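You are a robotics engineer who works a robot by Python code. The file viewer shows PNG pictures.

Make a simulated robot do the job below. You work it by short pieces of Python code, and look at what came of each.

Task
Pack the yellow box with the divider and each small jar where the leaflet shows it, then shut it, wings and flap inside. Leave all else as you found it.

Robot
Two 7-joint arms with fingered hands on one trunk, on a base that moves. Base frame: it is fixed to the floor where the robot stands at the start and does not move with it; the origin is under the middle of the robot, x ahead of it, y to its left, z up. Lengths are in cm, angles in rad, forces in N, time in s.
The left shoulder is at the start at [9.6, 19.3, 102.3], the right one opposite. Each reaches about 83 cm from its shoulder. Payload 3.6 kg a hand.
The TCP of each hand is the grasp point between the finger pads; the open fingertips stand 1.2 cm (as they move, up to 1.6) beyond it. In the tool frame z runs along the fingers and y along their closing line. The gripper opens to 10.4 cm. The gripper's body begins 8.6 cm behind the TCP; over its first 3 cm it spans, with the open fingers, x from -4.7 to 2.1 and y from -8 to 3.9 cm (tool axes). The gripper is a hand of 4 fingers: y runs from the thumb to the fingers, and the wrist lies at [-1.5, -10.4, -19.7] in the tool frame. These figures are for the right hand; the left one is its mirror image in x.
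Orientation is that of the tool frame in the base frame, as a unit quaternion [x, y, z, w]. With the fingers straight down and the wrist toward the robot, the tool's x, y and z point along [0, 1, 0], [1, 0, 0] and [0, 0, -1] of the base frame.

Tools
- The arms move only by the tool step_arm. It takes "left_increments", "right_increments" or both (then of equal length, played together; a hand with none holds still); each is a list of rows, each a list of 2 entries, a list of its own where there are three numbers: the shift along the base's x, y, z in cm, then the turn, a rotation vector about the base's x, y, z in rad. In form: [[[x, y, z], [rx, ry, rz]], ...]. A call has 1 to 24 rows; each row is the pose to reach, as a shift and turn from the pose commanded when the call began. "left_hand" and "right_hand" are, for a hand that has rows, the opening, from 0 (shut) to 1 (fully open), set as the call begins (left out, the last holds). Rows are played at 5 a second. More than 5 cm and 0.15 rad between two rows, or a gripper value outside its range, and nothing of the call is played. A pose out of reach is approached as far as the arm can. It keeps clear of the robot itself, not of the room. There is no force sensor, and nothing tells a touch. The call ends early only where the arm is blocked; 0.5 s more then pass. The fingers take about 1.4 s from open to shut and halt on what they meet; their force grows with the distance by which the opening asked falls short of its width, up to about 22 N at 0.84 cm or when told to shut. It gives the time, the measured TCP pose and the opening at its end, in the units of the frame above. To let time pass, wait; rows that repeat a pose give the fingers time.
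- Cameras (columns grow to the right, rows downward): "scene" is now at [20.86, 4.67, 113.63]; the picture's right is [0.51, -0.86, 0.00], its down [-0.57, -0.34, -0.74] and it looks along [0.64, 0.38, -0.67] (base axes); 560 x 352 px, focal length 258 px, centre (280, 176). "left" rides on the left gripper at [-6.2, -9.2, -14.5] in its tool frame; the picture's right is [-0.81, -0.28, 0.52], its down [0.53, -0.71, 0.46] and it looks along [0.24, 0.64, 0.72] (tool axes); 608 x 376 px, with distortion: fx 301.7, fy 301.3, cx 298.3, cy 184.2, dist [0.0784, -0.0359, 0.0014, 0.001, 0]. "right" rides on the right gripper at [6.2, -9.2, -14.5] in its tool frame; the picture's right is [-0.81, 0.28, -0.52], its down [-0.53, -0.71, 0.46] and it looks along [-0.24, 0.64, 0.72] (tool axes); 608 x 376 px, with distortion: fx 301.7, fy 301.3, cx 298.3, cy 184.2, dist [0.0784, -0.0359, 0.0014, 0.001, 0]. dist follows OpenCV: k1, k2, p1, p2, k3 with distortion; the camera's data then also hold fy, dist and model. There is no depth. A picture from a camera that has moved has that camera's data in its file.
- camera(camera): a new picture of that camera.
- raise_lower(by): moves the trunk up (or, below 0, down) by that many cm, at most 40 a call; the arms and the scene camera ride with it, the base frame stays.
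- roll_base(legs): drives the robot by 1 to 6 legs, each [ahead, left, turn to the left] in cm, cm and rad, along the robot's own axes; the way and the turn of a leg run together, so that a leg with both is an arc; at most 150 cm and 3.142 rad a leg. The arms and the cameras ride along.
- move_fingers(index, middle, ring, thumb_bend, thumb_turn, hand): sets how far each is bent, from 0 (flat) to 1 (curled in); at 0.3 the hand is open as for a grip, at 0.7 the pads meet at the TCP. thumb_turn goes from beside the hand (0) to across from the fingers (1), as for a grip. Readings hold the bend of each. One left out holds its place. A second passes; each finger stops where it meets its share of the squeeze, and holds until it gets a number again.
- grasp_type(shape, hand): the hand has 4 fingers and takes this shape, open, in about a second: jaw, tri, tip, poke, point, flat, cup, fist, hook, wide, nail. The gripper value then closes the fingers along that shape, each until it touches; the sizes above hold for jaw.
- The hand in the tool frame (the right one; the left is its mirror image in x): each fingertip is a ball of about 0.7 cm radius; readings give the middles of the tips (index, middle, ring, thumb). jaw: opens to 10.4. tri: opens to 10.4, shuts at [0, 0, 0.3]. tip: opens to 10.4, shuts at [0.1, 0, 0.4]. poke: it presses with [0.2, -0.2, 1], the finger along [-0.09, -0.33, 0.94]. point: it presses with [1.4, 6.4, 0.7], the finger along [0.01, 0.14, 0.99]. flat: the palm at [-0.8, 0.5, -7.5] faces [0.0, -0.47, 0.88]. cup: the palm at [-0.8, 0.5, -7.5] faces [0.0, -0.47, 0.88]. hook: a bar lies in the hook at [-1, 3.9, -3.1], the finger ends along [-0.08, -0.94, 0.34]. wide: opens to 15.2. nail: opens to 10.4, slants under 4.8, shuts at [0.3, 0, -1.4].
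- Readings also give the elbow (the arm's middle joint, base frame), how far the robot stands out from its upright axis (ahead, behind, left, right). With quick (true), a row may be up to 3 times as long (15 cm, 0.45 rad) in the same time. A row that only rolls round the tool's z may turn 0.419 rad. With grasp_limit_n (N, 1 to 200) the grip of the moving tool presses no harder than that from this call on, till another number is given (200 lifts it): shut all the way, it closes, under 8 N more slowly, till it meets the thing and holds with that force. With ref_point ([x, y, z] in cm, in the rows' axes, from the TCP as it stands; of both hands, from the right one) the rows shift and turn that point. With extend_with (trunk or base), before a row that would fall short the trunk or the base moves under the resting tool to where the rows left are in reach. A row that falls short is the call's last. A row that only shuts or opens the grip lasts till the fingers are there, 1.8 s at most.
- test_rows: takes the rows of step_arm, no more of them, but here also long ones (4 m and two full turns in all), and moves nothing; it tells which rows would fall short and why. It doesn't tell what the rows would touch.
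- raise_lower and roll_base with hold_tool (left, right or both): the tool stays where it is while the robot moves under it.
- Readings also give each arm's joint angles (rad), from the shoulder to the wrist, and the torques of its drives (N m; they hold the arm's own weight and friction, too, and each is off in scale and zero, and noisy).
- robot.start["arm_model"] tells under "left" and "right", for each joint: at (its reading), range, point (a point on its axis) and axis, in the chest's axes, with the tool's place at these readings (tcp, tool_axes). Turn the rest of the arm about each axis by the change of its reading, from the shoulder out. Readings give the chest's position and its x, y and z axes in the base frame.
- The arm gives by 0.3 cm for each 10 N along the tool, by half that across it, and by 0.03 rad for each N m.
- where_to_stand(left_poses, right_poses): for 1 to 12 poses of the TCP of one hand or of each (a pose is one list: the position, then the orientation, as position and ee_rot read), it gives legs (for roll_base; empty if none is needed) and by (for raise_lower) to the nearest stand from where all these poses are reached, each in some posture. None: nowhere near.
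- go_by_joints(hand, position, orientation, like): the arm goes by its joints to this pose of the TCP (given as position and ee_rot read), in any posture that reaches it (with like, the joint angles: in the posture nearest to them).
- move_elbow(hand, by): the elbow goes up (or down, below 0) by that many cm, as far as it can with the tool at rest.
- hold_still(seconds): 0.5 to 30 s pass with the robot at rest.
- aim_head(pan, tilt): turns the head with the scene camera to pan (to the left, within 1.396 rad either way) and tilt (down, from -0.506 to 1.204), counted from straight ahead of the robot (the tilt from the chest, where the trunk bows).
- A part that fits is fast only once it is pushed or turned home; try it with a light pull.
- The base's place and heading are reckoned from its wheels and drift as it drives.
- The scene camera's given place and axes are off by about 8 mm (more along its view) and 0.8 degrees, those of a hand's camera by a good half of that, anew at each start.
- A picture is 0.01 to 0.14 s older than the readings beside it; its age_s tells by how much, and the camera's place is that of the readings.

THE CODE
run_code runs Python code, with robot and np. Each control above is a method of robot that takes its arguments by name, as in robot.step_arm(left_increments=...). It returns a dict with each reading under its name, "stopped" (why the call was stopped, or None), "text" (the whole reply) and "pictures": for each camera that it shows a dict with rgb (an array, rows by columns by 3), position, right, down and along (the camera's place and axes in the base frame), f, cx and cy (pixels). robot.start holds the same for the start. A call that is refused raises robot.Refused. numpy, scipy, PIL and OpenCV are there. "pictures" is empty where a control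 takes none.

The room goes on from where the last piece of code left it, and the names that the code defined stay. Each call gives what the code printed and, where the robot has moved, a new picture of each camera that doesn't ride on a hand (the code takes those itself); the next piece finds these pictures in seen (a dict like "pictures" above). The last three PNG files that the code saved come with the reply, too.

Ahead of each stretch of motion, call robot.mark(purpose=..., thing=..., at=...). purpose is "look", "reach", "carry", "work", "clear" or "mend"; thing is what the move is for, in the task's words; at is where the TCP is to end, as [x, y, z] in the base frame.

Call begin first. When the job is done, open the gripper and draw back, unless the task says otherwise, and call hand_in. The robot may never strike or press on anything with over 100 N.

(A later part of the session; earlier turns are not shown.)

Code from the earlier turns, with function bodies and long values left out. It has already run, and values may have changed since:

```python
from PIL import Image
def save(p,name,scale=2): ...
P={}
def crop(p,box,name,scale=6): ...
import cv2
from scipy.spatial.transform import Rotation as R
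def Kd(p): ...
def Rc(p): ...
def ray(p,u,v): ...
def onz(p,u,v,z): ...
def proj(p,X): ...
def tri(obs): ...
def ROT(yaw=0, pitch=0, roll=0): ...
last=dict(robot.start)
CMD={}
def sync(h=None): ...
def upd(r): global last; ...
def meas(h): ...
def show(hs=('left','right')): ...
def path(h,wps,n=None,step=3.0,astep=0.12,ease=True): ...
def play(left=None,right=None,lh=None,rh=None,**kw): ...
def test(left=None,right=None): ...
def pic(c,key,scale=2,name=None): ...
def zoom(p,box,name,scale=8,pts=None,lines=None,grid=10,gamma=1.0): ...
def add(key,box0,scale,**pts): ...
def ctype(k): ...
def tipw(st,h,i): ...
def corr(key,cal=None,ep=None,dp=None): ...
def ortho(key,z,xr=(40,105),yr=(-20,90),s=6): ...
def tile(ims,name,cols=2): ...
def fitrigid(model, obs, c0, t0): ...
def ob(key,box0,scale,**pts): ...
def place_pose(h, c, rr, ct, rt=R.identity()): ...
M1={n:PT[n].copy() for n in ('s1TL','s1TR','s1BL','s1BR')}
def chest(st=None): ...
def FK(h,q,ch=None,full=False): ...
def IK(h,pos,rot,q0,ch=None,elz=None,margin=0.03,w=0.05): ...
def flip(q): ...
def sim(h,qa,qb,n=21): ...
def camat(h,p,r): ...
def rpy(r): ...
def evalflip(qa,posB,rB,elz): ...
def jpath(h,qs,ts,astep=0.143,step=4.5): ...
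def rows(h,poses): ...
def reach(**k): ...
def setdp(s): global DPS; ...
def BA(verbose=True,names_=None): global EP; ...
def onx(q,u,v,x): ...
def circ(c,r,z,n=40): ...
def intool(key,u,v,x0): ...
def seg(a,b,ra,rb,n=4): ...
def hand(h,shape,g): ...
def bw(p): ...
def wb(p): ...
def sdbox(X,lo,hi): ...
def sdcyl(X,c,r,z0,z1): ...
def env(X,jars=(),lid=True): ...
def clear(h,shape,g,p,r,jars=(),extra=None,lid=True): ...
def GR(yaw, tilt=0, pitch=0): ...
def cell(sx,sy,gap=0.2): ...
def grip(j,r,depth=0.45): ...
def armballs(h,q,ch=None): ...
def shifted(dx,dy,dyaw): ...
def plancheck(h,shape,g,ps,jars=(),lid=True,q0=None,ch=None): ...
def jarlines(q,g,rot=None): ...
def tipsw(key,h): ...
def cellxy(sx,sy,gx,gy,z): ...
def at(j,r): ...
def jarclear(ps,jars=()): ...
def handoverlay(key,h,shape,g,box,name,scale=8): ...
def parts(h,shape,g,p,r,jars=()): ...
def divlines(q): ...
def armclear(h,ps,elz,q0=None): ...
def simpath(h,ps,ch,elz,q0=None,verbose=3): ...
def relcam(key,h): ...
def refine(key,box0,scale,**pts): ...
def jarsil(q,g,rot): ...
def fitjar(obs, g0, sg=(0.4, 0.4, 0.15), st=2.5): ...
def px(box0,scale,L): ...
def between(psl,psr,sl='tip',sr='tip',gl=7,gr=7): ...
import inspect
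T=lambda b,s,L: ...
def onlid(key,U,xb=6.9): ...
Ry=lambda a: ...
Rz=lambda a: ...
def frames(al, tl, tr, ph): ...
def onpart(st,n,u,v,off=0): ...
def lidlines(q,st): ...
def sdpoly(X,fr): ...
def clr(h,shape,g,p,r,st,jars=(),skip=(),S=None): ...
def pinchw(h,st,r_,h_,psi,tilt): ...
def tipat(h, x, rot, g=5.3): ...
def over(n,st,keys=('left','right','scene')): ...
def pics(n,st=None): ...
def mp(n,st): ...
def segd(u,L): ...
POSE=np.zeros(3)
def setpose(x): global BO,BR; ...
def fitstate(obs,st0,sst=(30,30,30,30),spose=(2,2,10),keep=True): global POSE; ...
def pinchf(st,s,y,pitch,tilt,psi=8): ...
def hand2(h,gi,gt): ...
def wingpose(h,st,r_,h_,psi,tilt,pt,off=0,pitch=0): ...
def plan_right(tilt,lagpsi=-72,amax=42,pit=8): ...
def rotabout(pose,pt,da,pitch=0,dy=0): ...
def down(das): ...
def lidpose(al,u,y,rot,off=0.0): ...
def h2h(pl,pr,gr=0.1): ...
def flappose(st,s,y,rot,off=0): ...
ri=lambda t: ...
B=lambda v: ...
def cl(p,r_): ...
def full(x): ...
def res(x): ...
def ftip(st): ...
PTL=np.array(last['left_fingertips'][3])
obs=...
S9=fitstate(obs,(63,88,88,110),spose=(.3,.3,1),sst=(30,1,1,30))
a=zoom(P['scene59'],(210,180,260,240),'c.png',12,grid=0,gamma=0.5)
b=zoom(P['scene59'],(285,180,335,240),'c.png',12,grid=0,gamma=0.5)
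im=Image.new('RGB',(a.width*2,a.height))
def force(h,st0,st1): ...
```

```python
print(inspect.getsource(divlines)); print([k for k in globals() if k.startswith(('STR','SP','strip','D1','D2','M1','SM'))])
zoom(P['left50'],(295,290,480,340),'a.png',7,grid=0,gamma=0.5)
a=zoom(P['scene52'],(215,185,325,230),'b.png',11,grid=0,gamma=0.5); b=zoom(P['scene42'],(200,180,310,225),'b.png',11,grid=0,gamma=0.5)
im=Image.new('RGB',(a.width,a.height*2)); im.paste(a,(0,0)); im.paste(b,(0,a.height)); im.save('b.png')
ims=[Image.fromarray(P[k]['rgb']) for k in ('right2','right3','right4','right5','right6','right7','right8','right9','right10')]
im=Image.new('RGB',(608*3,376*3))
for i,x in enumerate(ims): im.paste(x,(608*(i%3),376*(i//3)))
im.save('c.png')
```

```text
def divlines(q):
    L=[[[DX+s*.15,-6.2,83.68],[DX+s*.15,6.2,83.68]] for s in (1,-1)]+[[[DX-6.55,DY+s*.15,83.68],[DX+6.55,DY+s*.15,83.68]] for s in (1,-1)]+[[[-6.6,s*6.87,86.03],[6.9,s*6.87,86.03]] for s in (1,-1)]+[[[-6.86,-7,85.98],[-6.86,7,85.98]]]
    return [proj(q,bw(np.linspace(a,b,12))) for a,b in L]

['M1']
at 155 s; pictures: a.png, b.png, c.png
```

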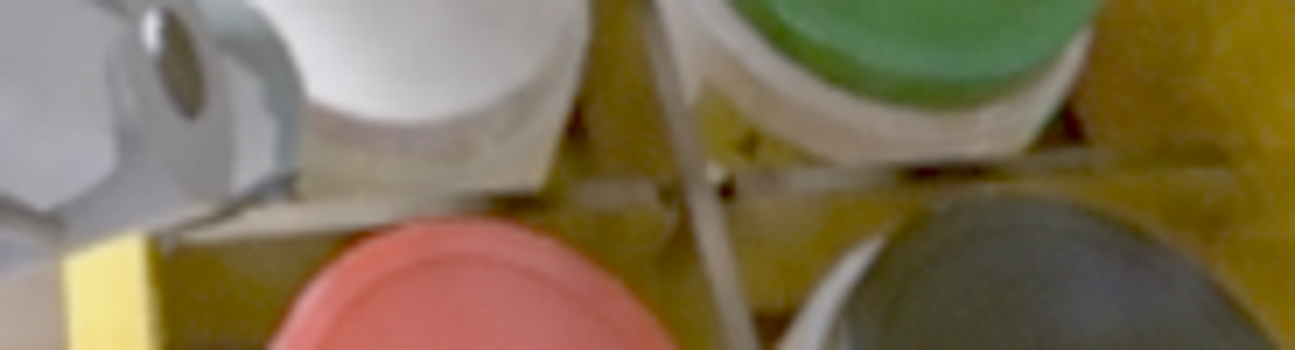

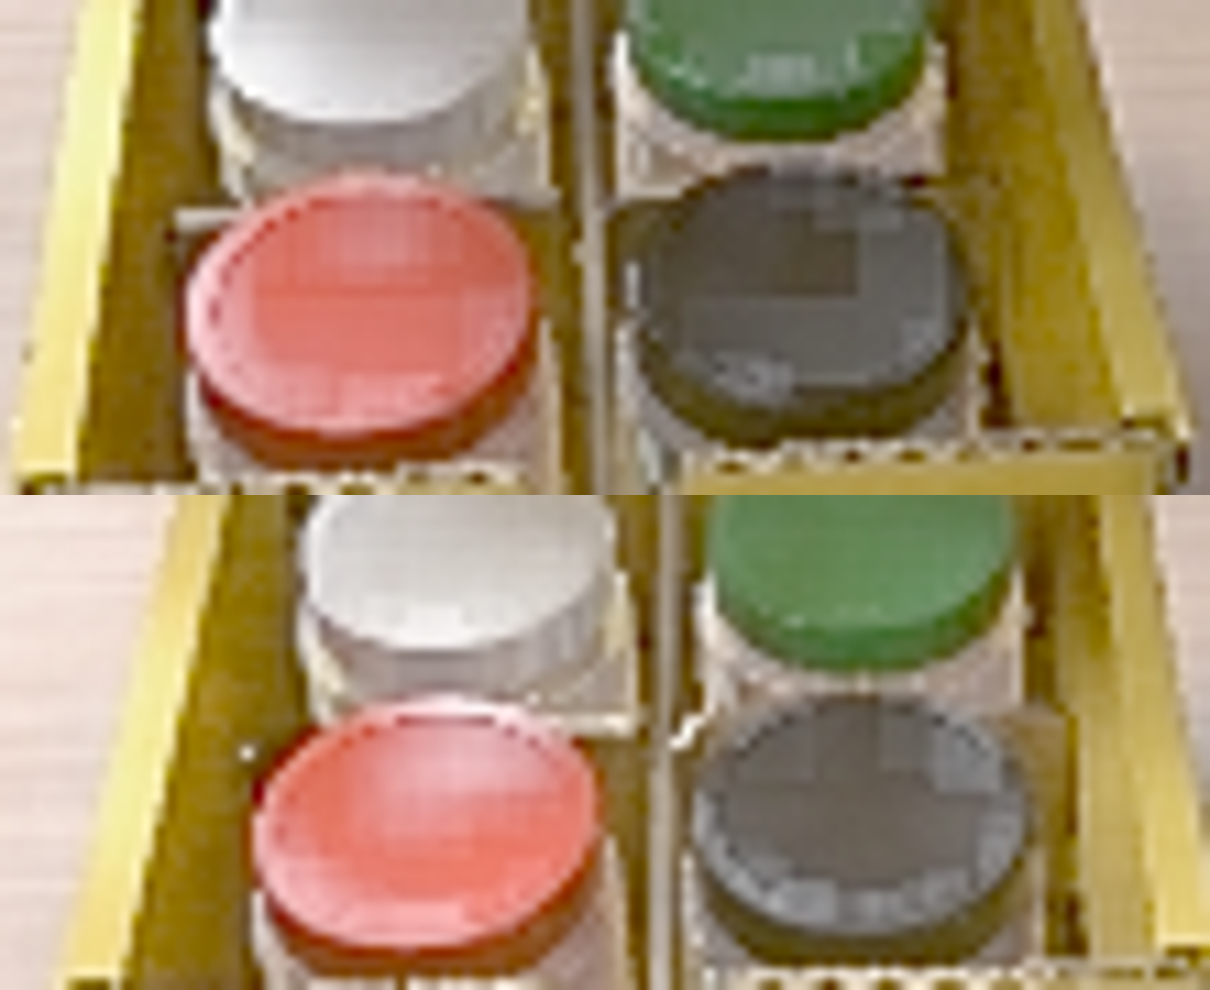

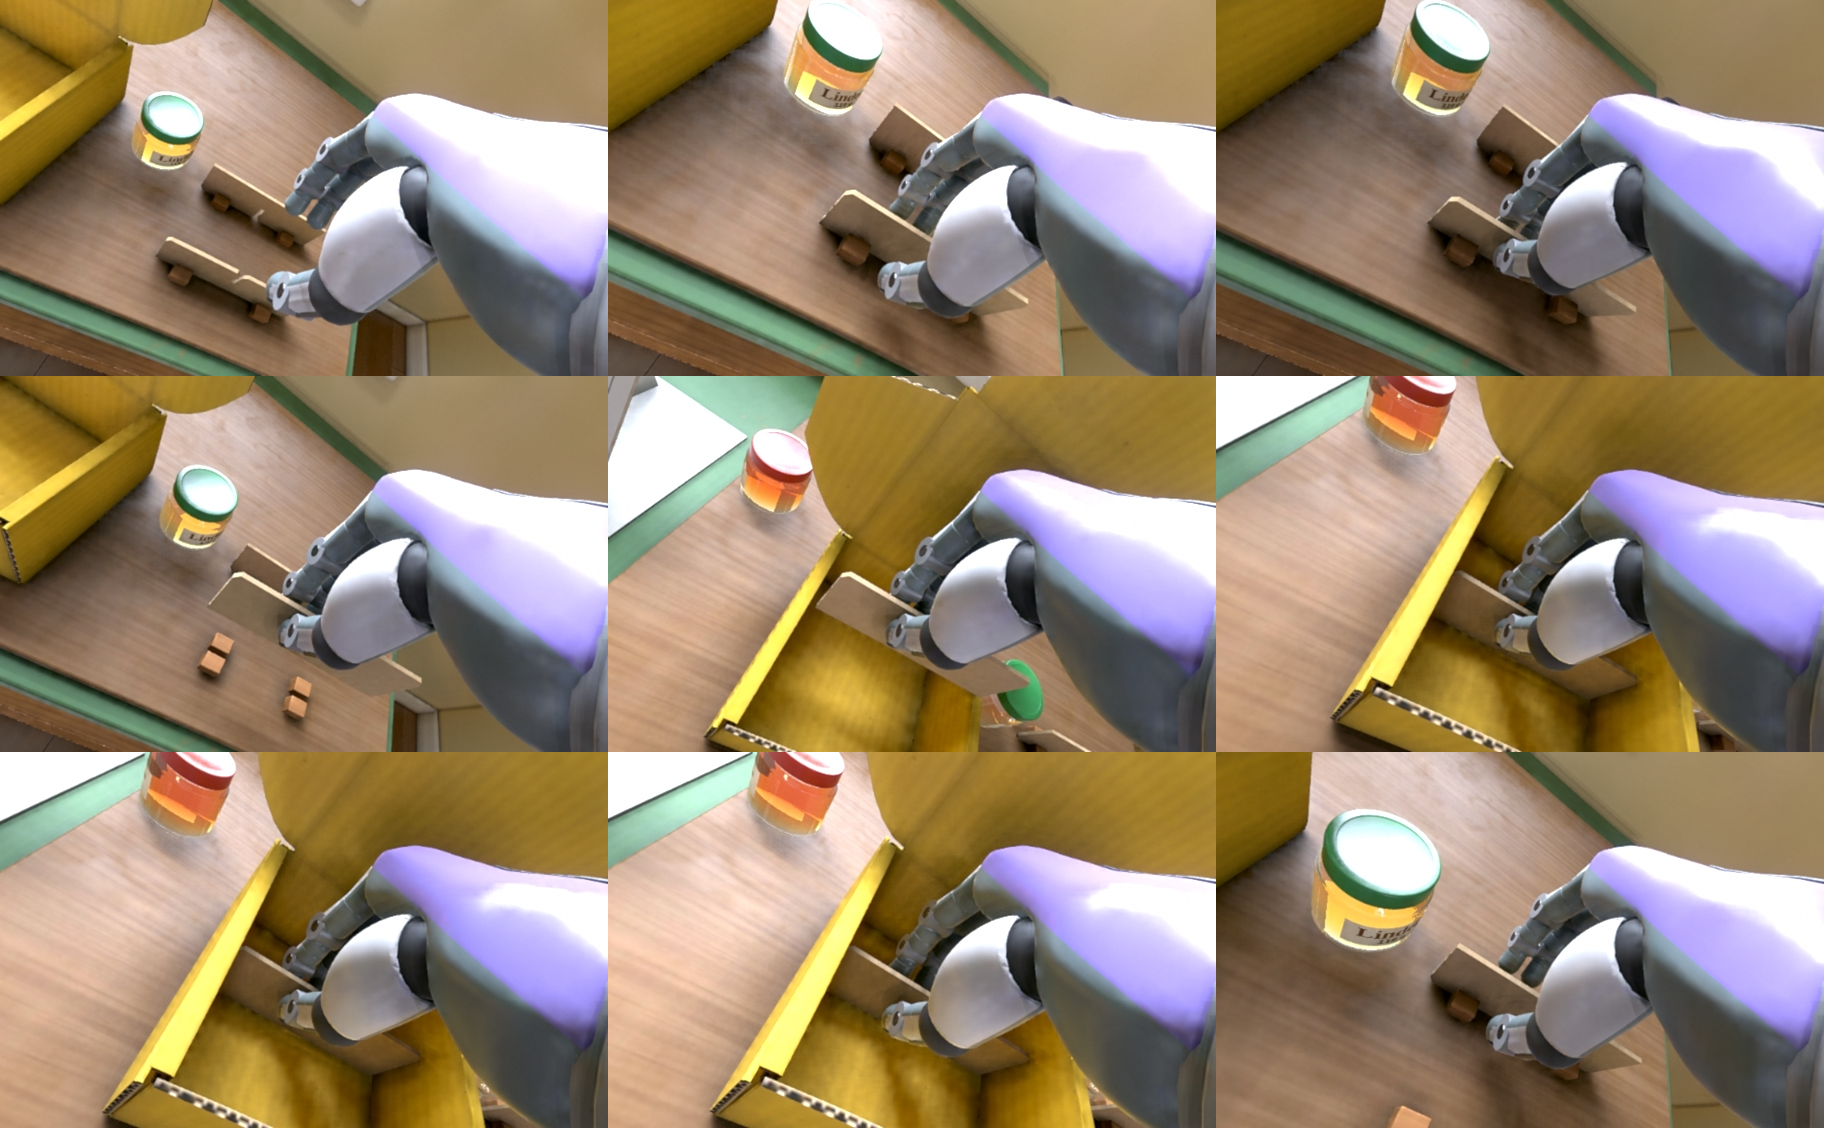

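```python
print(M1)
zoom(P['right6'],(195,180,275,260),'a.png',12,grid=0,gamma=0.8); zoom(P['right6'],(360,260,440,340),'b.png',12,grid=0,gamma=0.8); zoom(P['right3'],(195,175,275,255),'c.png',12,grid=0,gamma=0.8)
```

```text
{'s1TL': array([53.35,  7.2 , 83.59]), 's1TR': array([53.74, -5.32, 83.6 ]), 's1BL': array([53.26,  7.44, 79.06]), 's1BR': array([53.6 , -5.65, 79.04])}
at 155 s; pictures: a.png, b.png, c.png
```

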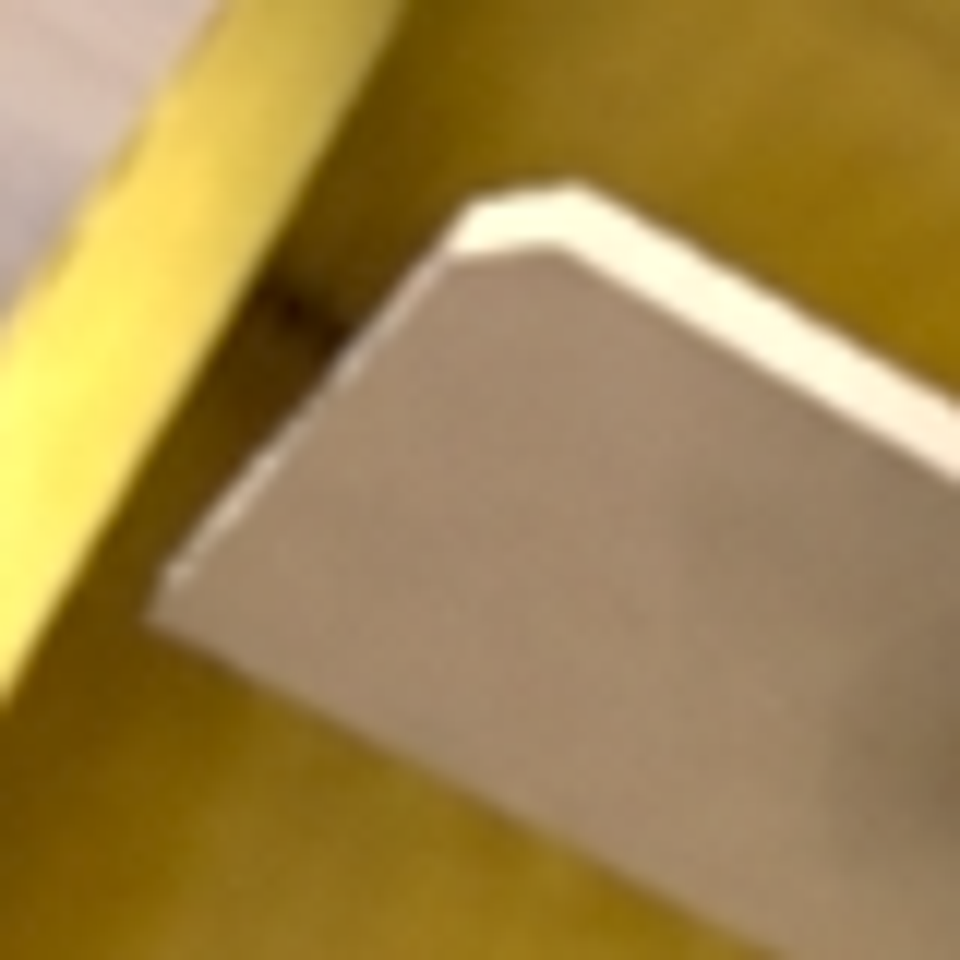

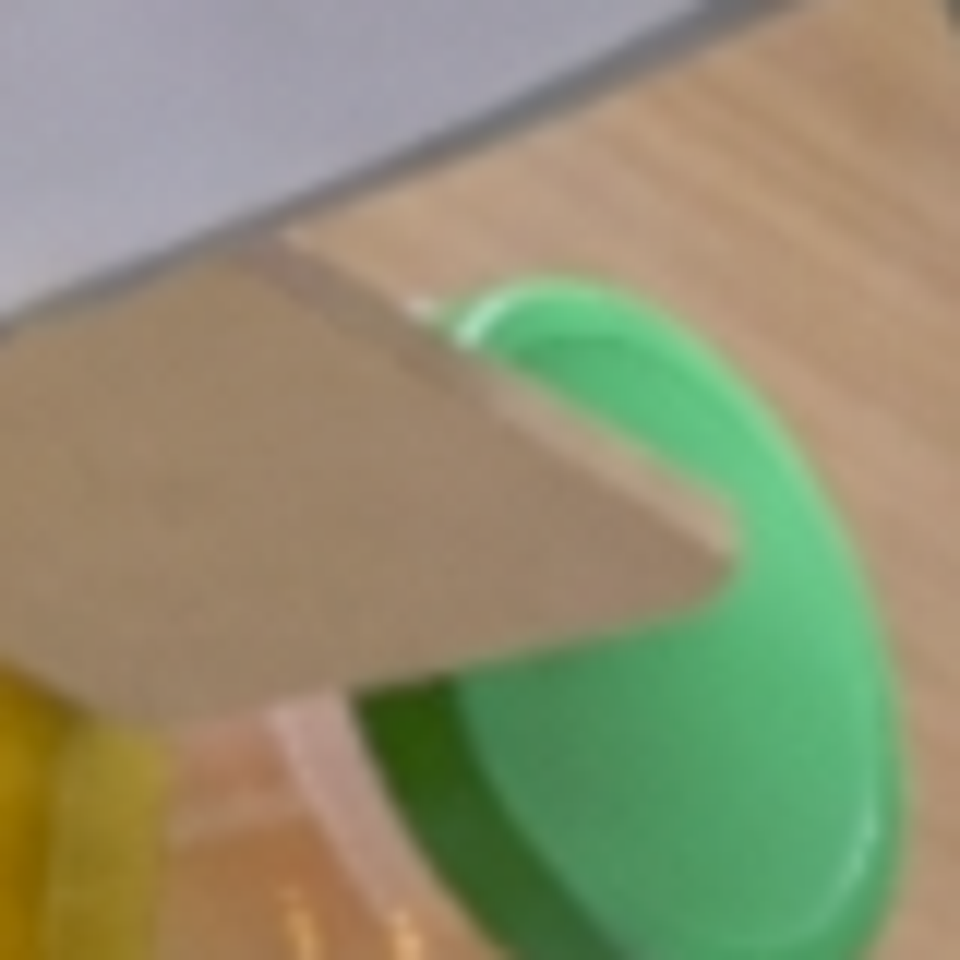

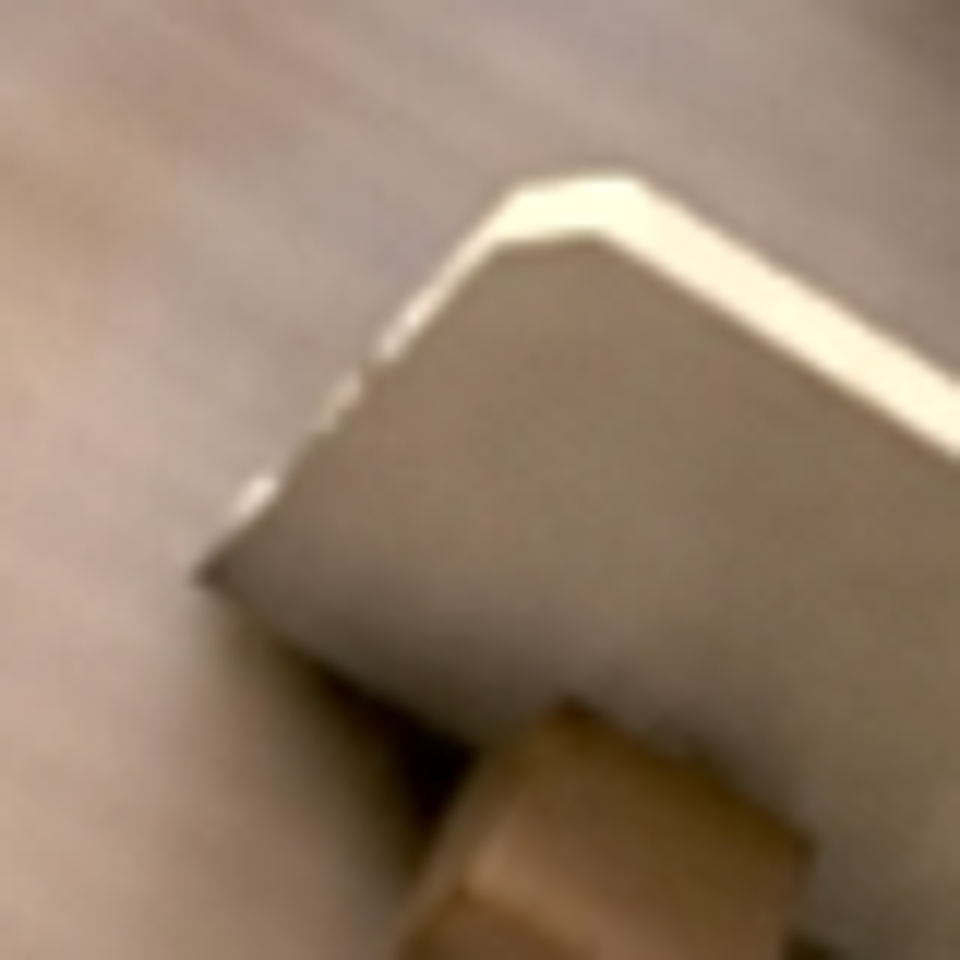

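```python
st=P['right6']['state']; p=np.array(st['right_position']); rr=R.from_quat(st['right_ee_rot']); n=rr.apply([0,1,0]); q=corr('right6')
def bp(u,v,off=-0.15):
    o,d=ray(q,u,v); x=o+d*((p+n*off-o)@n)/(d@n); return rr.inv().apply(x-p)
U=T((195,180),12,[(555,245),(448,262),(185,585),(145,620),(958,485),(790,958)])+T((360,260),12,[(738,562),(700,615),(210,255),(160,725),(0,660)])
X=np.array([bp(*u) for u in U]); e=X[6]-X[0]; e/=np.linalg.norm(e); f_=np.cross(e,[0,1,0]); print(np.c_[(X-X[0])@e,(X-X[0])@f_].round(2))
# ends in the box frame
def inbox(key,pose,U,plane):
    setpose(pose); q=corr(key); out=[]
    for u in U:
        o,d=ray(q,*u); a=wb(o); b=wb(o+d)-a; i,v=plane; out.append(a+b*(v-a[i])/b[i])
    setpose(POSE); return np.round(out,2)
print('left50',inbox('left50',[-0.61,-1.45,2.3],T((295,290),7,[(178,237),(1232,160),(697,195)]),(2,83.7)),inbox('left50',[-0.61,-1.45,2.3],[(633/2,660/2),(638/2,745/2),(955/2,562/2),(1040/2,745/2)],(2,86.08)))
print('right43',inbox('right43',[-0.92,-1.31,3.32],T((80,160),4,[(272,712),(465,832),(632,600)]),(2,83.7)),inbox('right43',[-0.92,-1.31,3.32],T((80,160),4,[(428,448),(250,655),(80,860)]),(2,86.08)))
print('left54',inbox('left54',[-0.55,-1.48,1.86],T((290,230),6,[(1032,243),(580,270),(157,298)]),(2,83.7)),inbox('left54',[-0.55,-1.48,1.86],T((290,230),6,[(95,100),(108,300),(1075,45),(1235,340)]),(2,86.08)))
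print('right54',inbox('right54',[-0.55,-1.48,1.86],T((270,280),6,[(497,232),(545,222),(632,308)]),(0,0.2)),inbox('right54',[-0.55,-1.48,1.86],T((270,280),6,[(470,100),(750,180),(1022,262)]),(2,86.08)))
```

```text
[[ 0.    0.  ]
 [-0.31 -0.53]
 [-0.34 -4.4 ]
 [-0.39 -4.96]
 [ 2.04 -0.03]
 [ 3.47 -4.86]
 [12.23  0.  ]
 [12.6  -0.59]
 [ 8.99 -0.06]
 [12.62 -4.61]
 [11.67 -4.89]]
left50 [[ 0.11  6.43 83.7 ]
 [ 0.23 -6.4  83.7 ]
 [ 0.18  0.04 83.7 ]] [[-1.06  6.85 86.08]
 [-3.83  6.95 86.08]
 [ 1.93 -6.86 86.08]
 [-4.54 -6.71 86.08]]
right43 [[ 0.39  6.2  83.7 ]
 [ 0.51  0.55 83.7 ]
 [ 6.85  0.07 83.7 ]] [[ 6.76  6.69 86.08]
 [ 0.85  6.84 86.08]
 [-3.69  6.85 86.08]]
left54 [[ 0.23 -6.26 83.7 ]
 [ 0.22  0.08 83.7 ]
 [ 0.23  6.18 83.7 ]] [[ 2.07  6.86 86.08]
 [-0.98  6.9  86.08]
 [ 1.9  -6.84 86.08]
 [-2.41 -6.78 86.08]]
right54 [[ 0.2  -5.99 83.95]
 [ 0.2  -6.51 83.18]
 [ 0.2  -6.52 80.89]] [[-0.41 -6.69 86.08]
 [-3.97 -6.76 86.08]
 [-6.63 -6.78 86.08]]
at 155 s; pictures: none, as the robot has not moved
```

```python
p54=[-0.55,-1.48,1.86]
print('red',inbox('left54',p54,T((280,100),4,[(300,710),(320,968),(180,850),(440,850)]),(2,85.0)))
print('black',inbox('left54',p54,T((280,100),4,[(630,695),(690,955),(508,790),(793,860)]),(2,85.0)))
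print('front wall',inbox('left54',p54,T((280,100),4,[(300,1052),(800,1022)]),(2,86.0)))
p50=[-0.61,-1.45,2.3]
print('scene red',inbox('scene50',p50,T((170,50),6,[(468,910),(465,1048),(372,985),(565,975)]),(2,85.0)),'black',inbox('scene50',p50,T((170,50),6,[(700,905),(705,1030),(615,970),(800,965)]),(2,85.0)))
JR=bw([-2.85,3.25,85.05]); JB=bw([-2.85,-3.1,85.05])
q=corr('right59'); zoom(P['right59'],(150,250,330,376),'a.png',7,grid=0,gamma=0.6,lines=jarlines(q,JR)[:3]+lidlines(q,S9)+divlines(q))
q=corr('left59'); zoom(P['left59'],(330,270,520,376),'b.png',7,grid=0,gamma=0.6,lines=jarlines(q,JB)+lidlines(q,S9)+divlines(q))
```

```text
red [[-0.49  3.04 85.  ]
 [-5.27  3.6  85.  ]
 [-3.11  5.81 85.  ]
 [-3.41  0.99 85.  ]]
black [[-0.6  -3.57 85.  ]
 [-5.39 -2.73 85.  ]
 [-2.38 -0.59 85.  ]
 [-3.93 -5.18 85.  ]]
front wall [[-6.77  4.31 86.  ]
 [-6.74 -3.59 86.  ]]
scene red [[-0.23  3.39 85.  ]
 [-5.09  3.39 85.  ]
 [-2.78  5.84 85.  ]
 [-2.83  0.81 85.  ]] black [[-0.55 -2.97 85.  ]
 [-4.99 -2.66 85.  ]
 [-2.76 -0.5  85.  ]
 [-2.98 -5.38 85.  ]]
at 155 s; pictures: a.png, b.png
```

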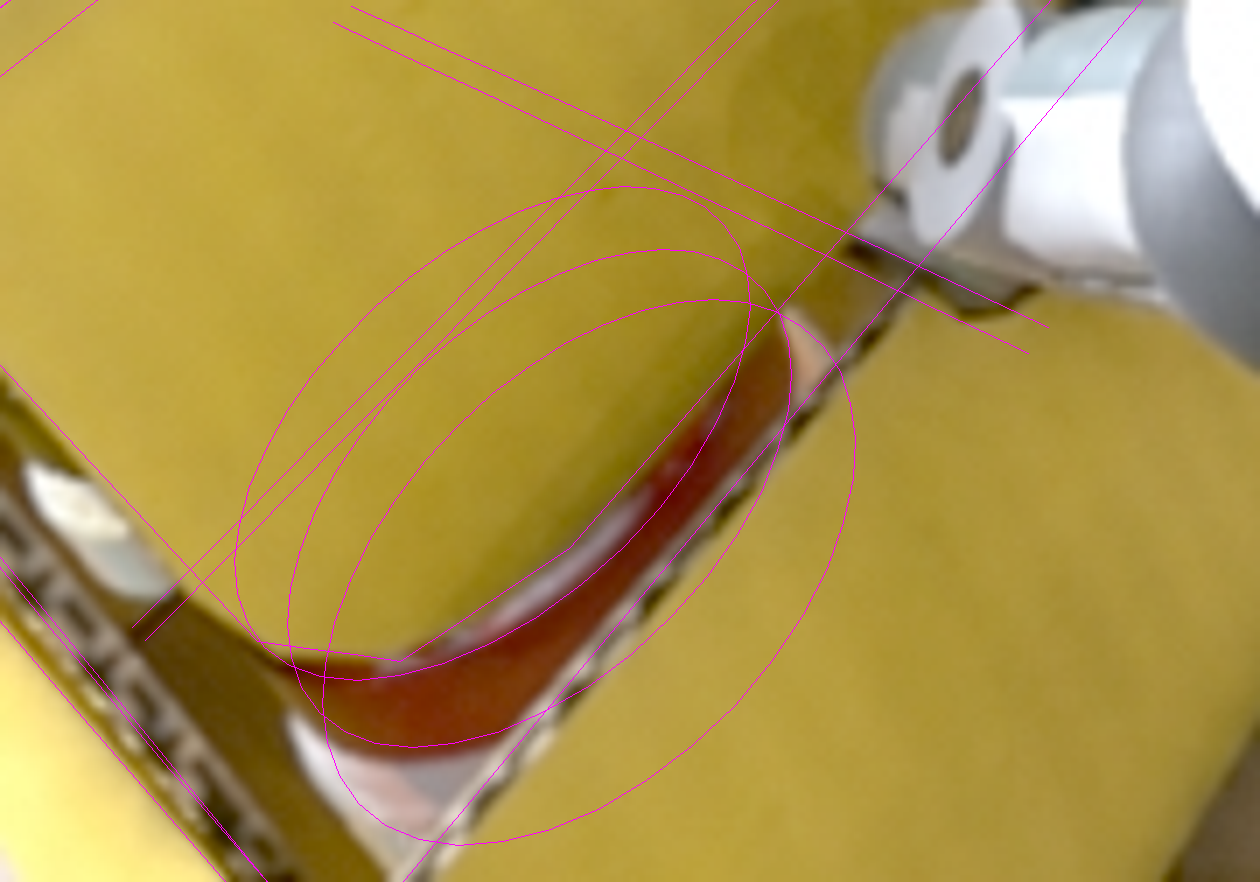

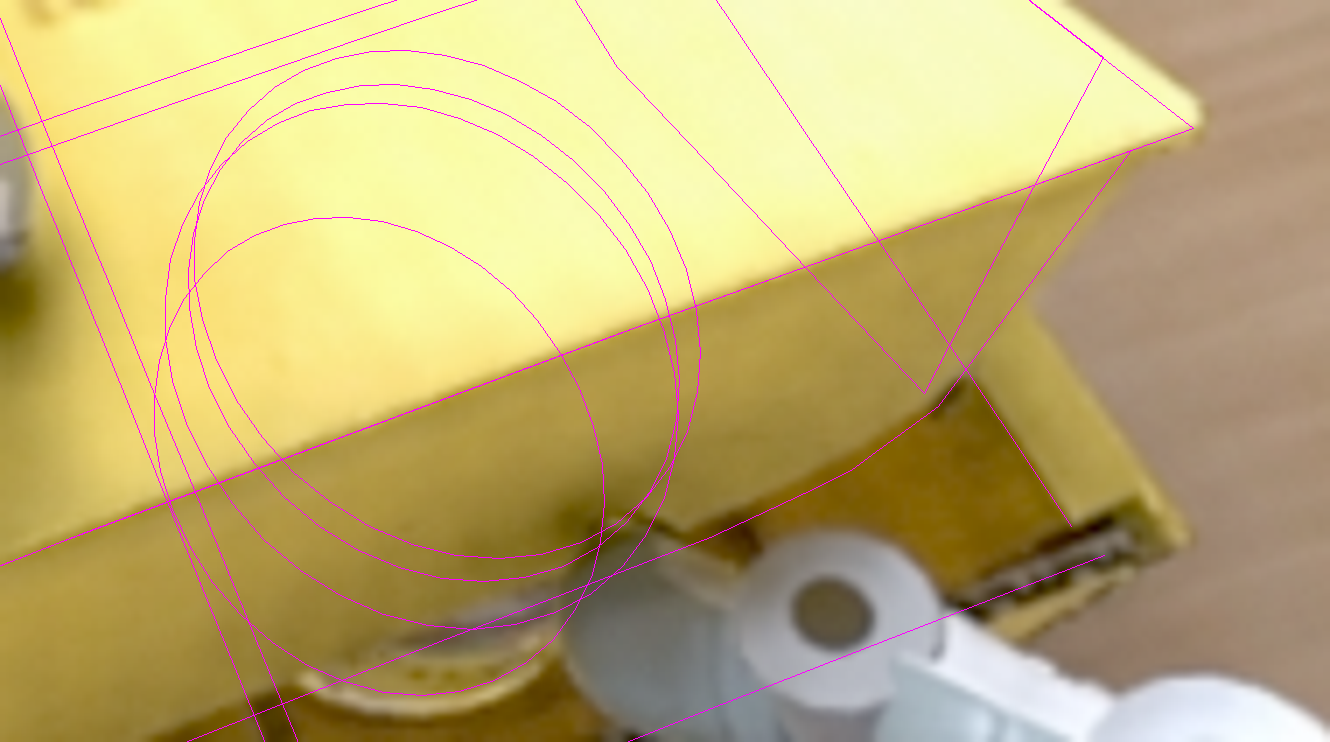

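```python
L3,R3=CMD['left'],CMD['right']
psr=[(R3[0]+B([-0.5*t,0,0.1*t]),R3[1]) for t in (0.5,1,1,1)]; psl=[rotabout(L3,PTL,d) for d in (0,0.8,1.7,2.5)]
robot.mark(purpose='work',thing='lid of the yellow box',at=psl[-1][0].tolist())
r=play(left=psl,right=psr); show(['right','left']); pics(60,S9)
print(force('left',P['left58']['state'],last))
zoom(P['scene60'],(190,130,350,270),'scene60.png',7,grid=0,gamma=0.7,lines=lidlines(corr('scene60'),S9))
```

```text
t 156.2 stopped None
right [50.25 22.88 87.62] rpy [ 59.27 -12.11 -68.42] cmd [50.43 23.04 87.59] gap 1.5 tip elbow [25.94, 7.33, 73.69] 
   q [0.967, -0.024, -1.127, 2.328, -1.155, -1.97, 1.794] tips [[0.07, 1.28, 0.26], [-0.86, -0.43, -4.76], [-2.48, -0.68, -5.45], [-0.02, -1.41, 0.29]]
left [58.5  26.81 91.94] rpy [-28.4    0.42   1.98] cmd [58.44 26.79 90.92] gap 2.17 fingers elbow [35.92, 63.5, 112.84] 
   q [-0.442, 2.332, 1.196, 2.136, 1.199, -0.855, 1.745] tips [[-0.53, 0.45, 0.56], [0.73, -0.15, -5.83], [2.59, -0.41, -6.61], [-0.25, -3.1, 0.25]]
[ 3.2  2.9 17.6]
at 156 s; pictures: scene, left60.png, right60.png, scene60.png
```

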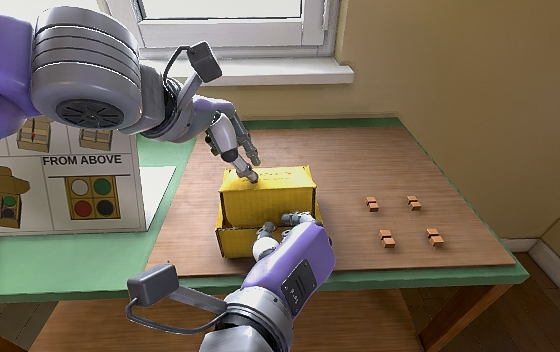

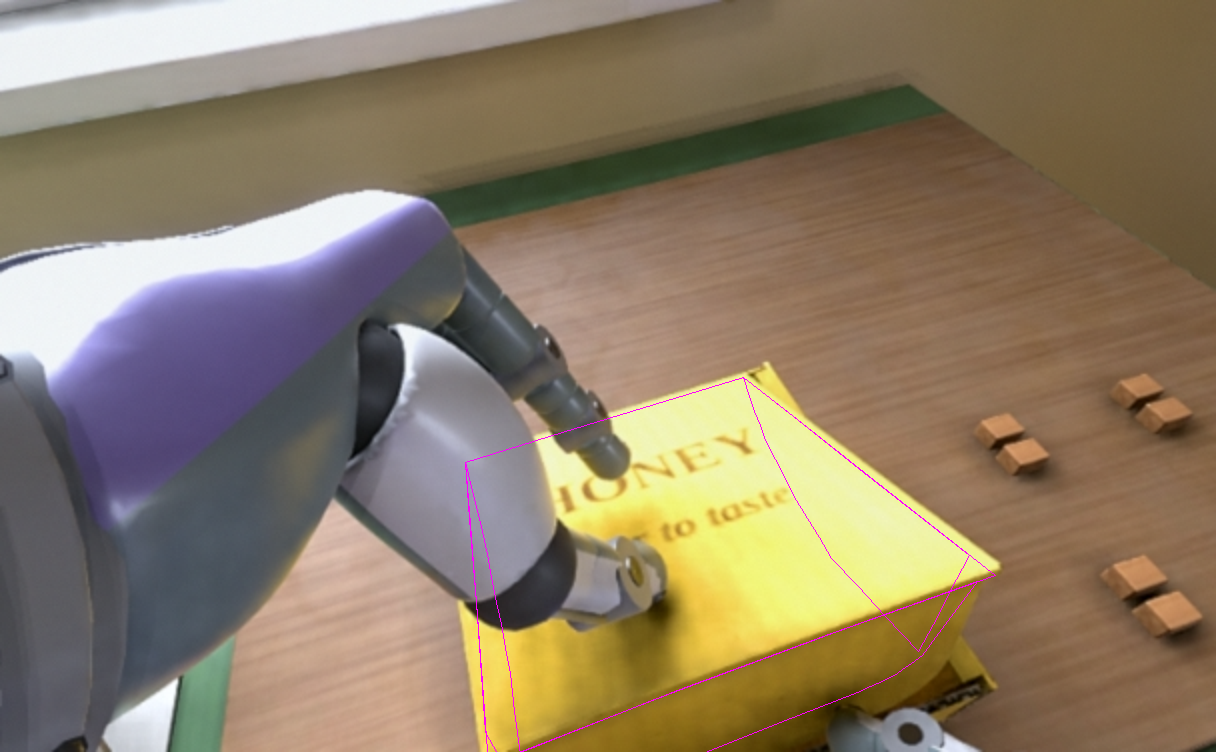

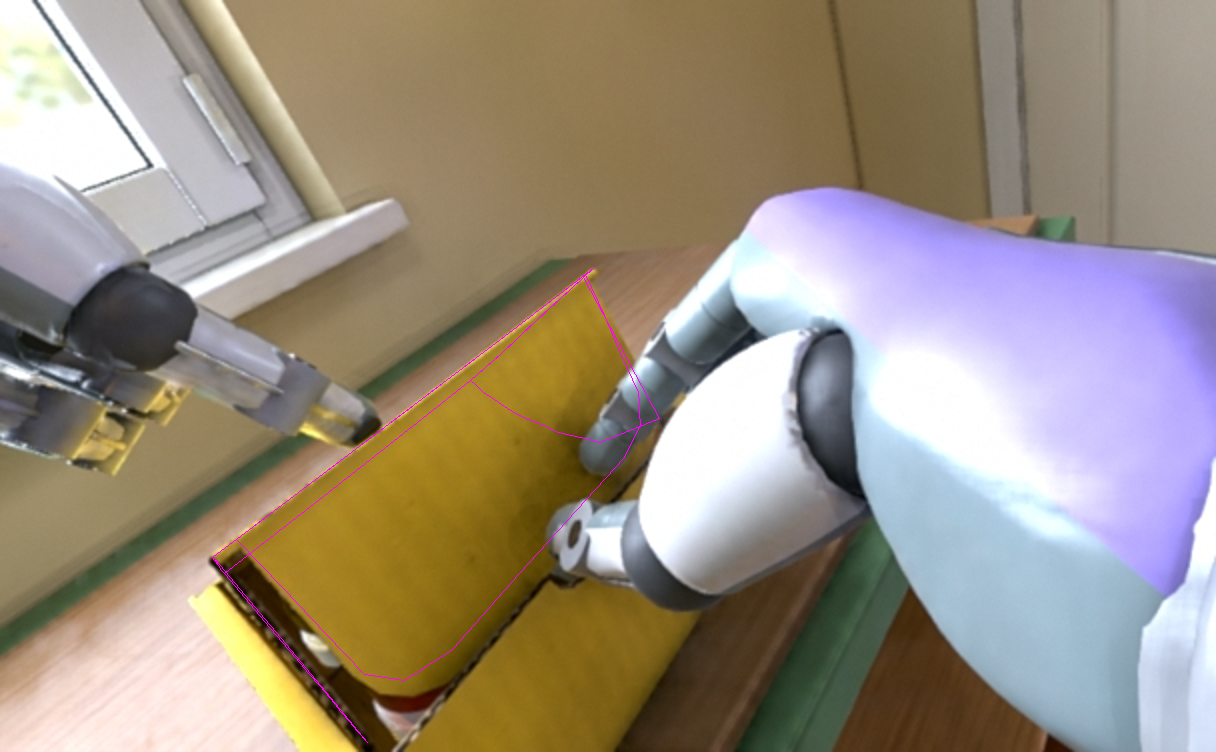

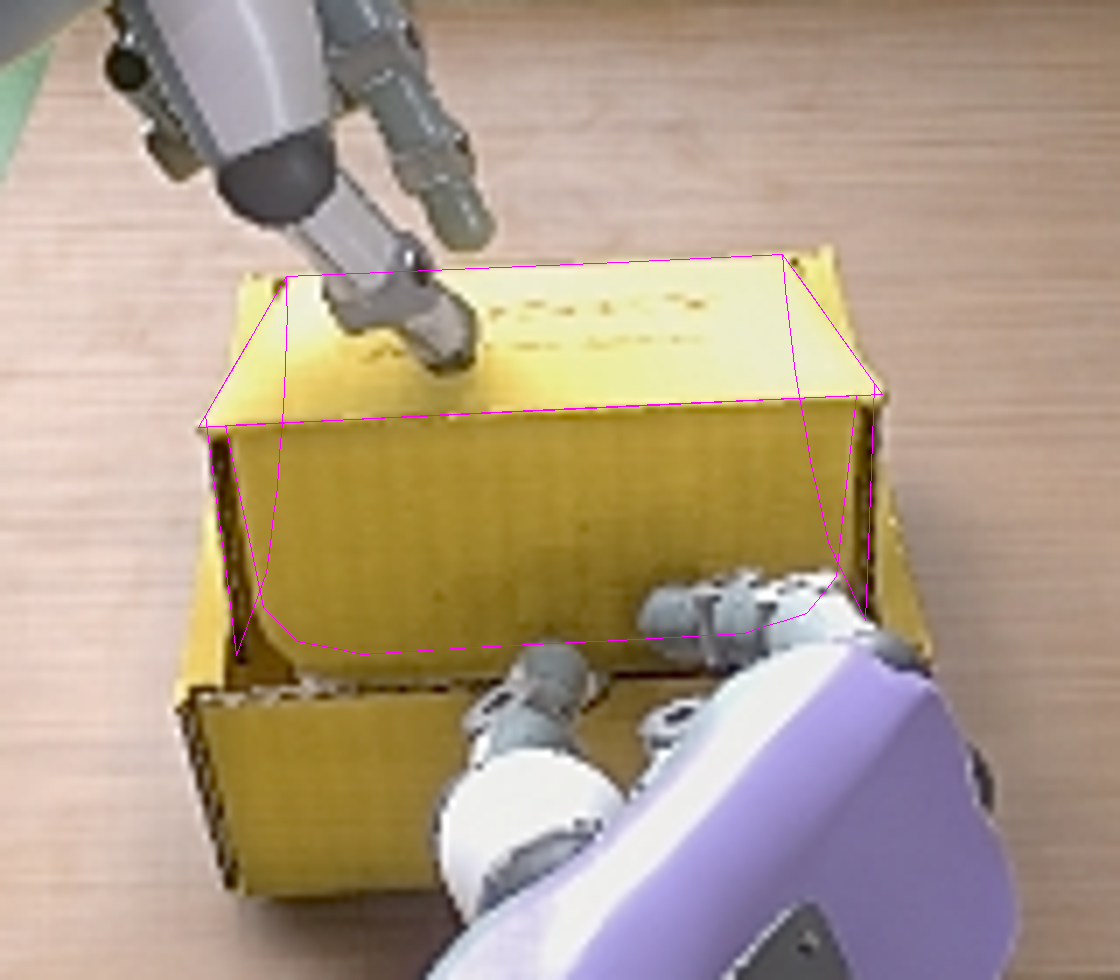

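```python
def edge_off(key,A_,B_,w=5,n=60):
    # mean offset (px) of the strongest edge across the segment A-B
    from scipy.ndimage import map_coordinates
    g=P[key]['rgb'].astype(float); A_=np.array(A_,float);B_=np.array(B_,float); e=(B_-A_)/np.linalg.norm(B_-A_); nn=np.array([-e[1],e[0]])
    ts=np.linspace(-w,w,int(20*w)+1); pts=A_+np.outer(np.linspace(0,1,n),B_-A_); X=pts[:,None]+ts[None,:,None]*nn
    prof=np.stack([map_coordinates(g[...,c],[X[...,1]-.5,X[...,0]-.5],order=3).mean(0) for c in range(3)],1); d=np.linalg.norm(np.gradient(prof,axis=0),axis=1)
    i=d.argmax(); m=np.abs(ts-ts[i])<1.3; return round(float((ts[m]*d[m]**2).sum()/(d[m]**2).sum()),2)
def lidmeas(n):
    k='scene%d'%n; return dict(lid=edge_off(k,(232,190.7),(305,187.3)),bottom=edge_off(k,(226,257.6),(246,257),3),hinge=edge_off(k,(268,167.7),(298,166.3),3))
print(lidmeas(59),lidmeas(60))
r=upd(robot.hold_still(seconds=4)); show(['left']); pics(61); print(lidmeas(61),force('left',P['left58']['state'],last))
def shift(k0,k1,box):
    a,b=[cv2.cvtColor(P[k]['rgb'],cv2.COLOR_RGB2GRAY).astype(np.float32) for k in (k0,k1)]; x0,y0,x1,y1=box
    W=np.array([[1,0,x0],[0,1,y0]],np.float32); _,W=cv2.findTransformECC(a[y0:y1,x0:x1],b,W,cv2.MOTION_TRANSLATION,(3,100,1e-6),None,3); return (W[:,2]-[x0,y0]).round(2)
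print([shift('right60','right61',b) for b in [(100,268,130,288),(90,290,115,315),(285,128,305,148)]])
```

```text
{'lid': -0.48, 'bottom': 0.41, 'hinge': 0.34} {'lid': -0.18, 'bottom': 0.25, 'hinge': 0.3}
t 160.2 stopped None
left [58.44 27.01 91.51] rpy [-28.32   0.34   2.  ] cmd [58.44 26.79 90.92] gap 2.38 fingers elbow [35.98, 62.9, 112.55] 
   q [-0.447, 2.328, 1.192, 2.143, 1.182, -0.857, 1.754] tips [[-0.53, 0.45, 0.56], [0.73, -0.15, -5.83], [2.59, -0.41, -6.61], [-0.45, -3.31, -0.1]]
{'lid': 0.06, 'bottom': 0.5, 'hinge': 0.3} [ 4.7  0.9 10.7]
[array([1.09, 0.05]), array([ 0.55, -0.11]), array([0.64, 0.27])]
at 160 s; pictures: scene, left61.png, right61.png, scene61.png
```

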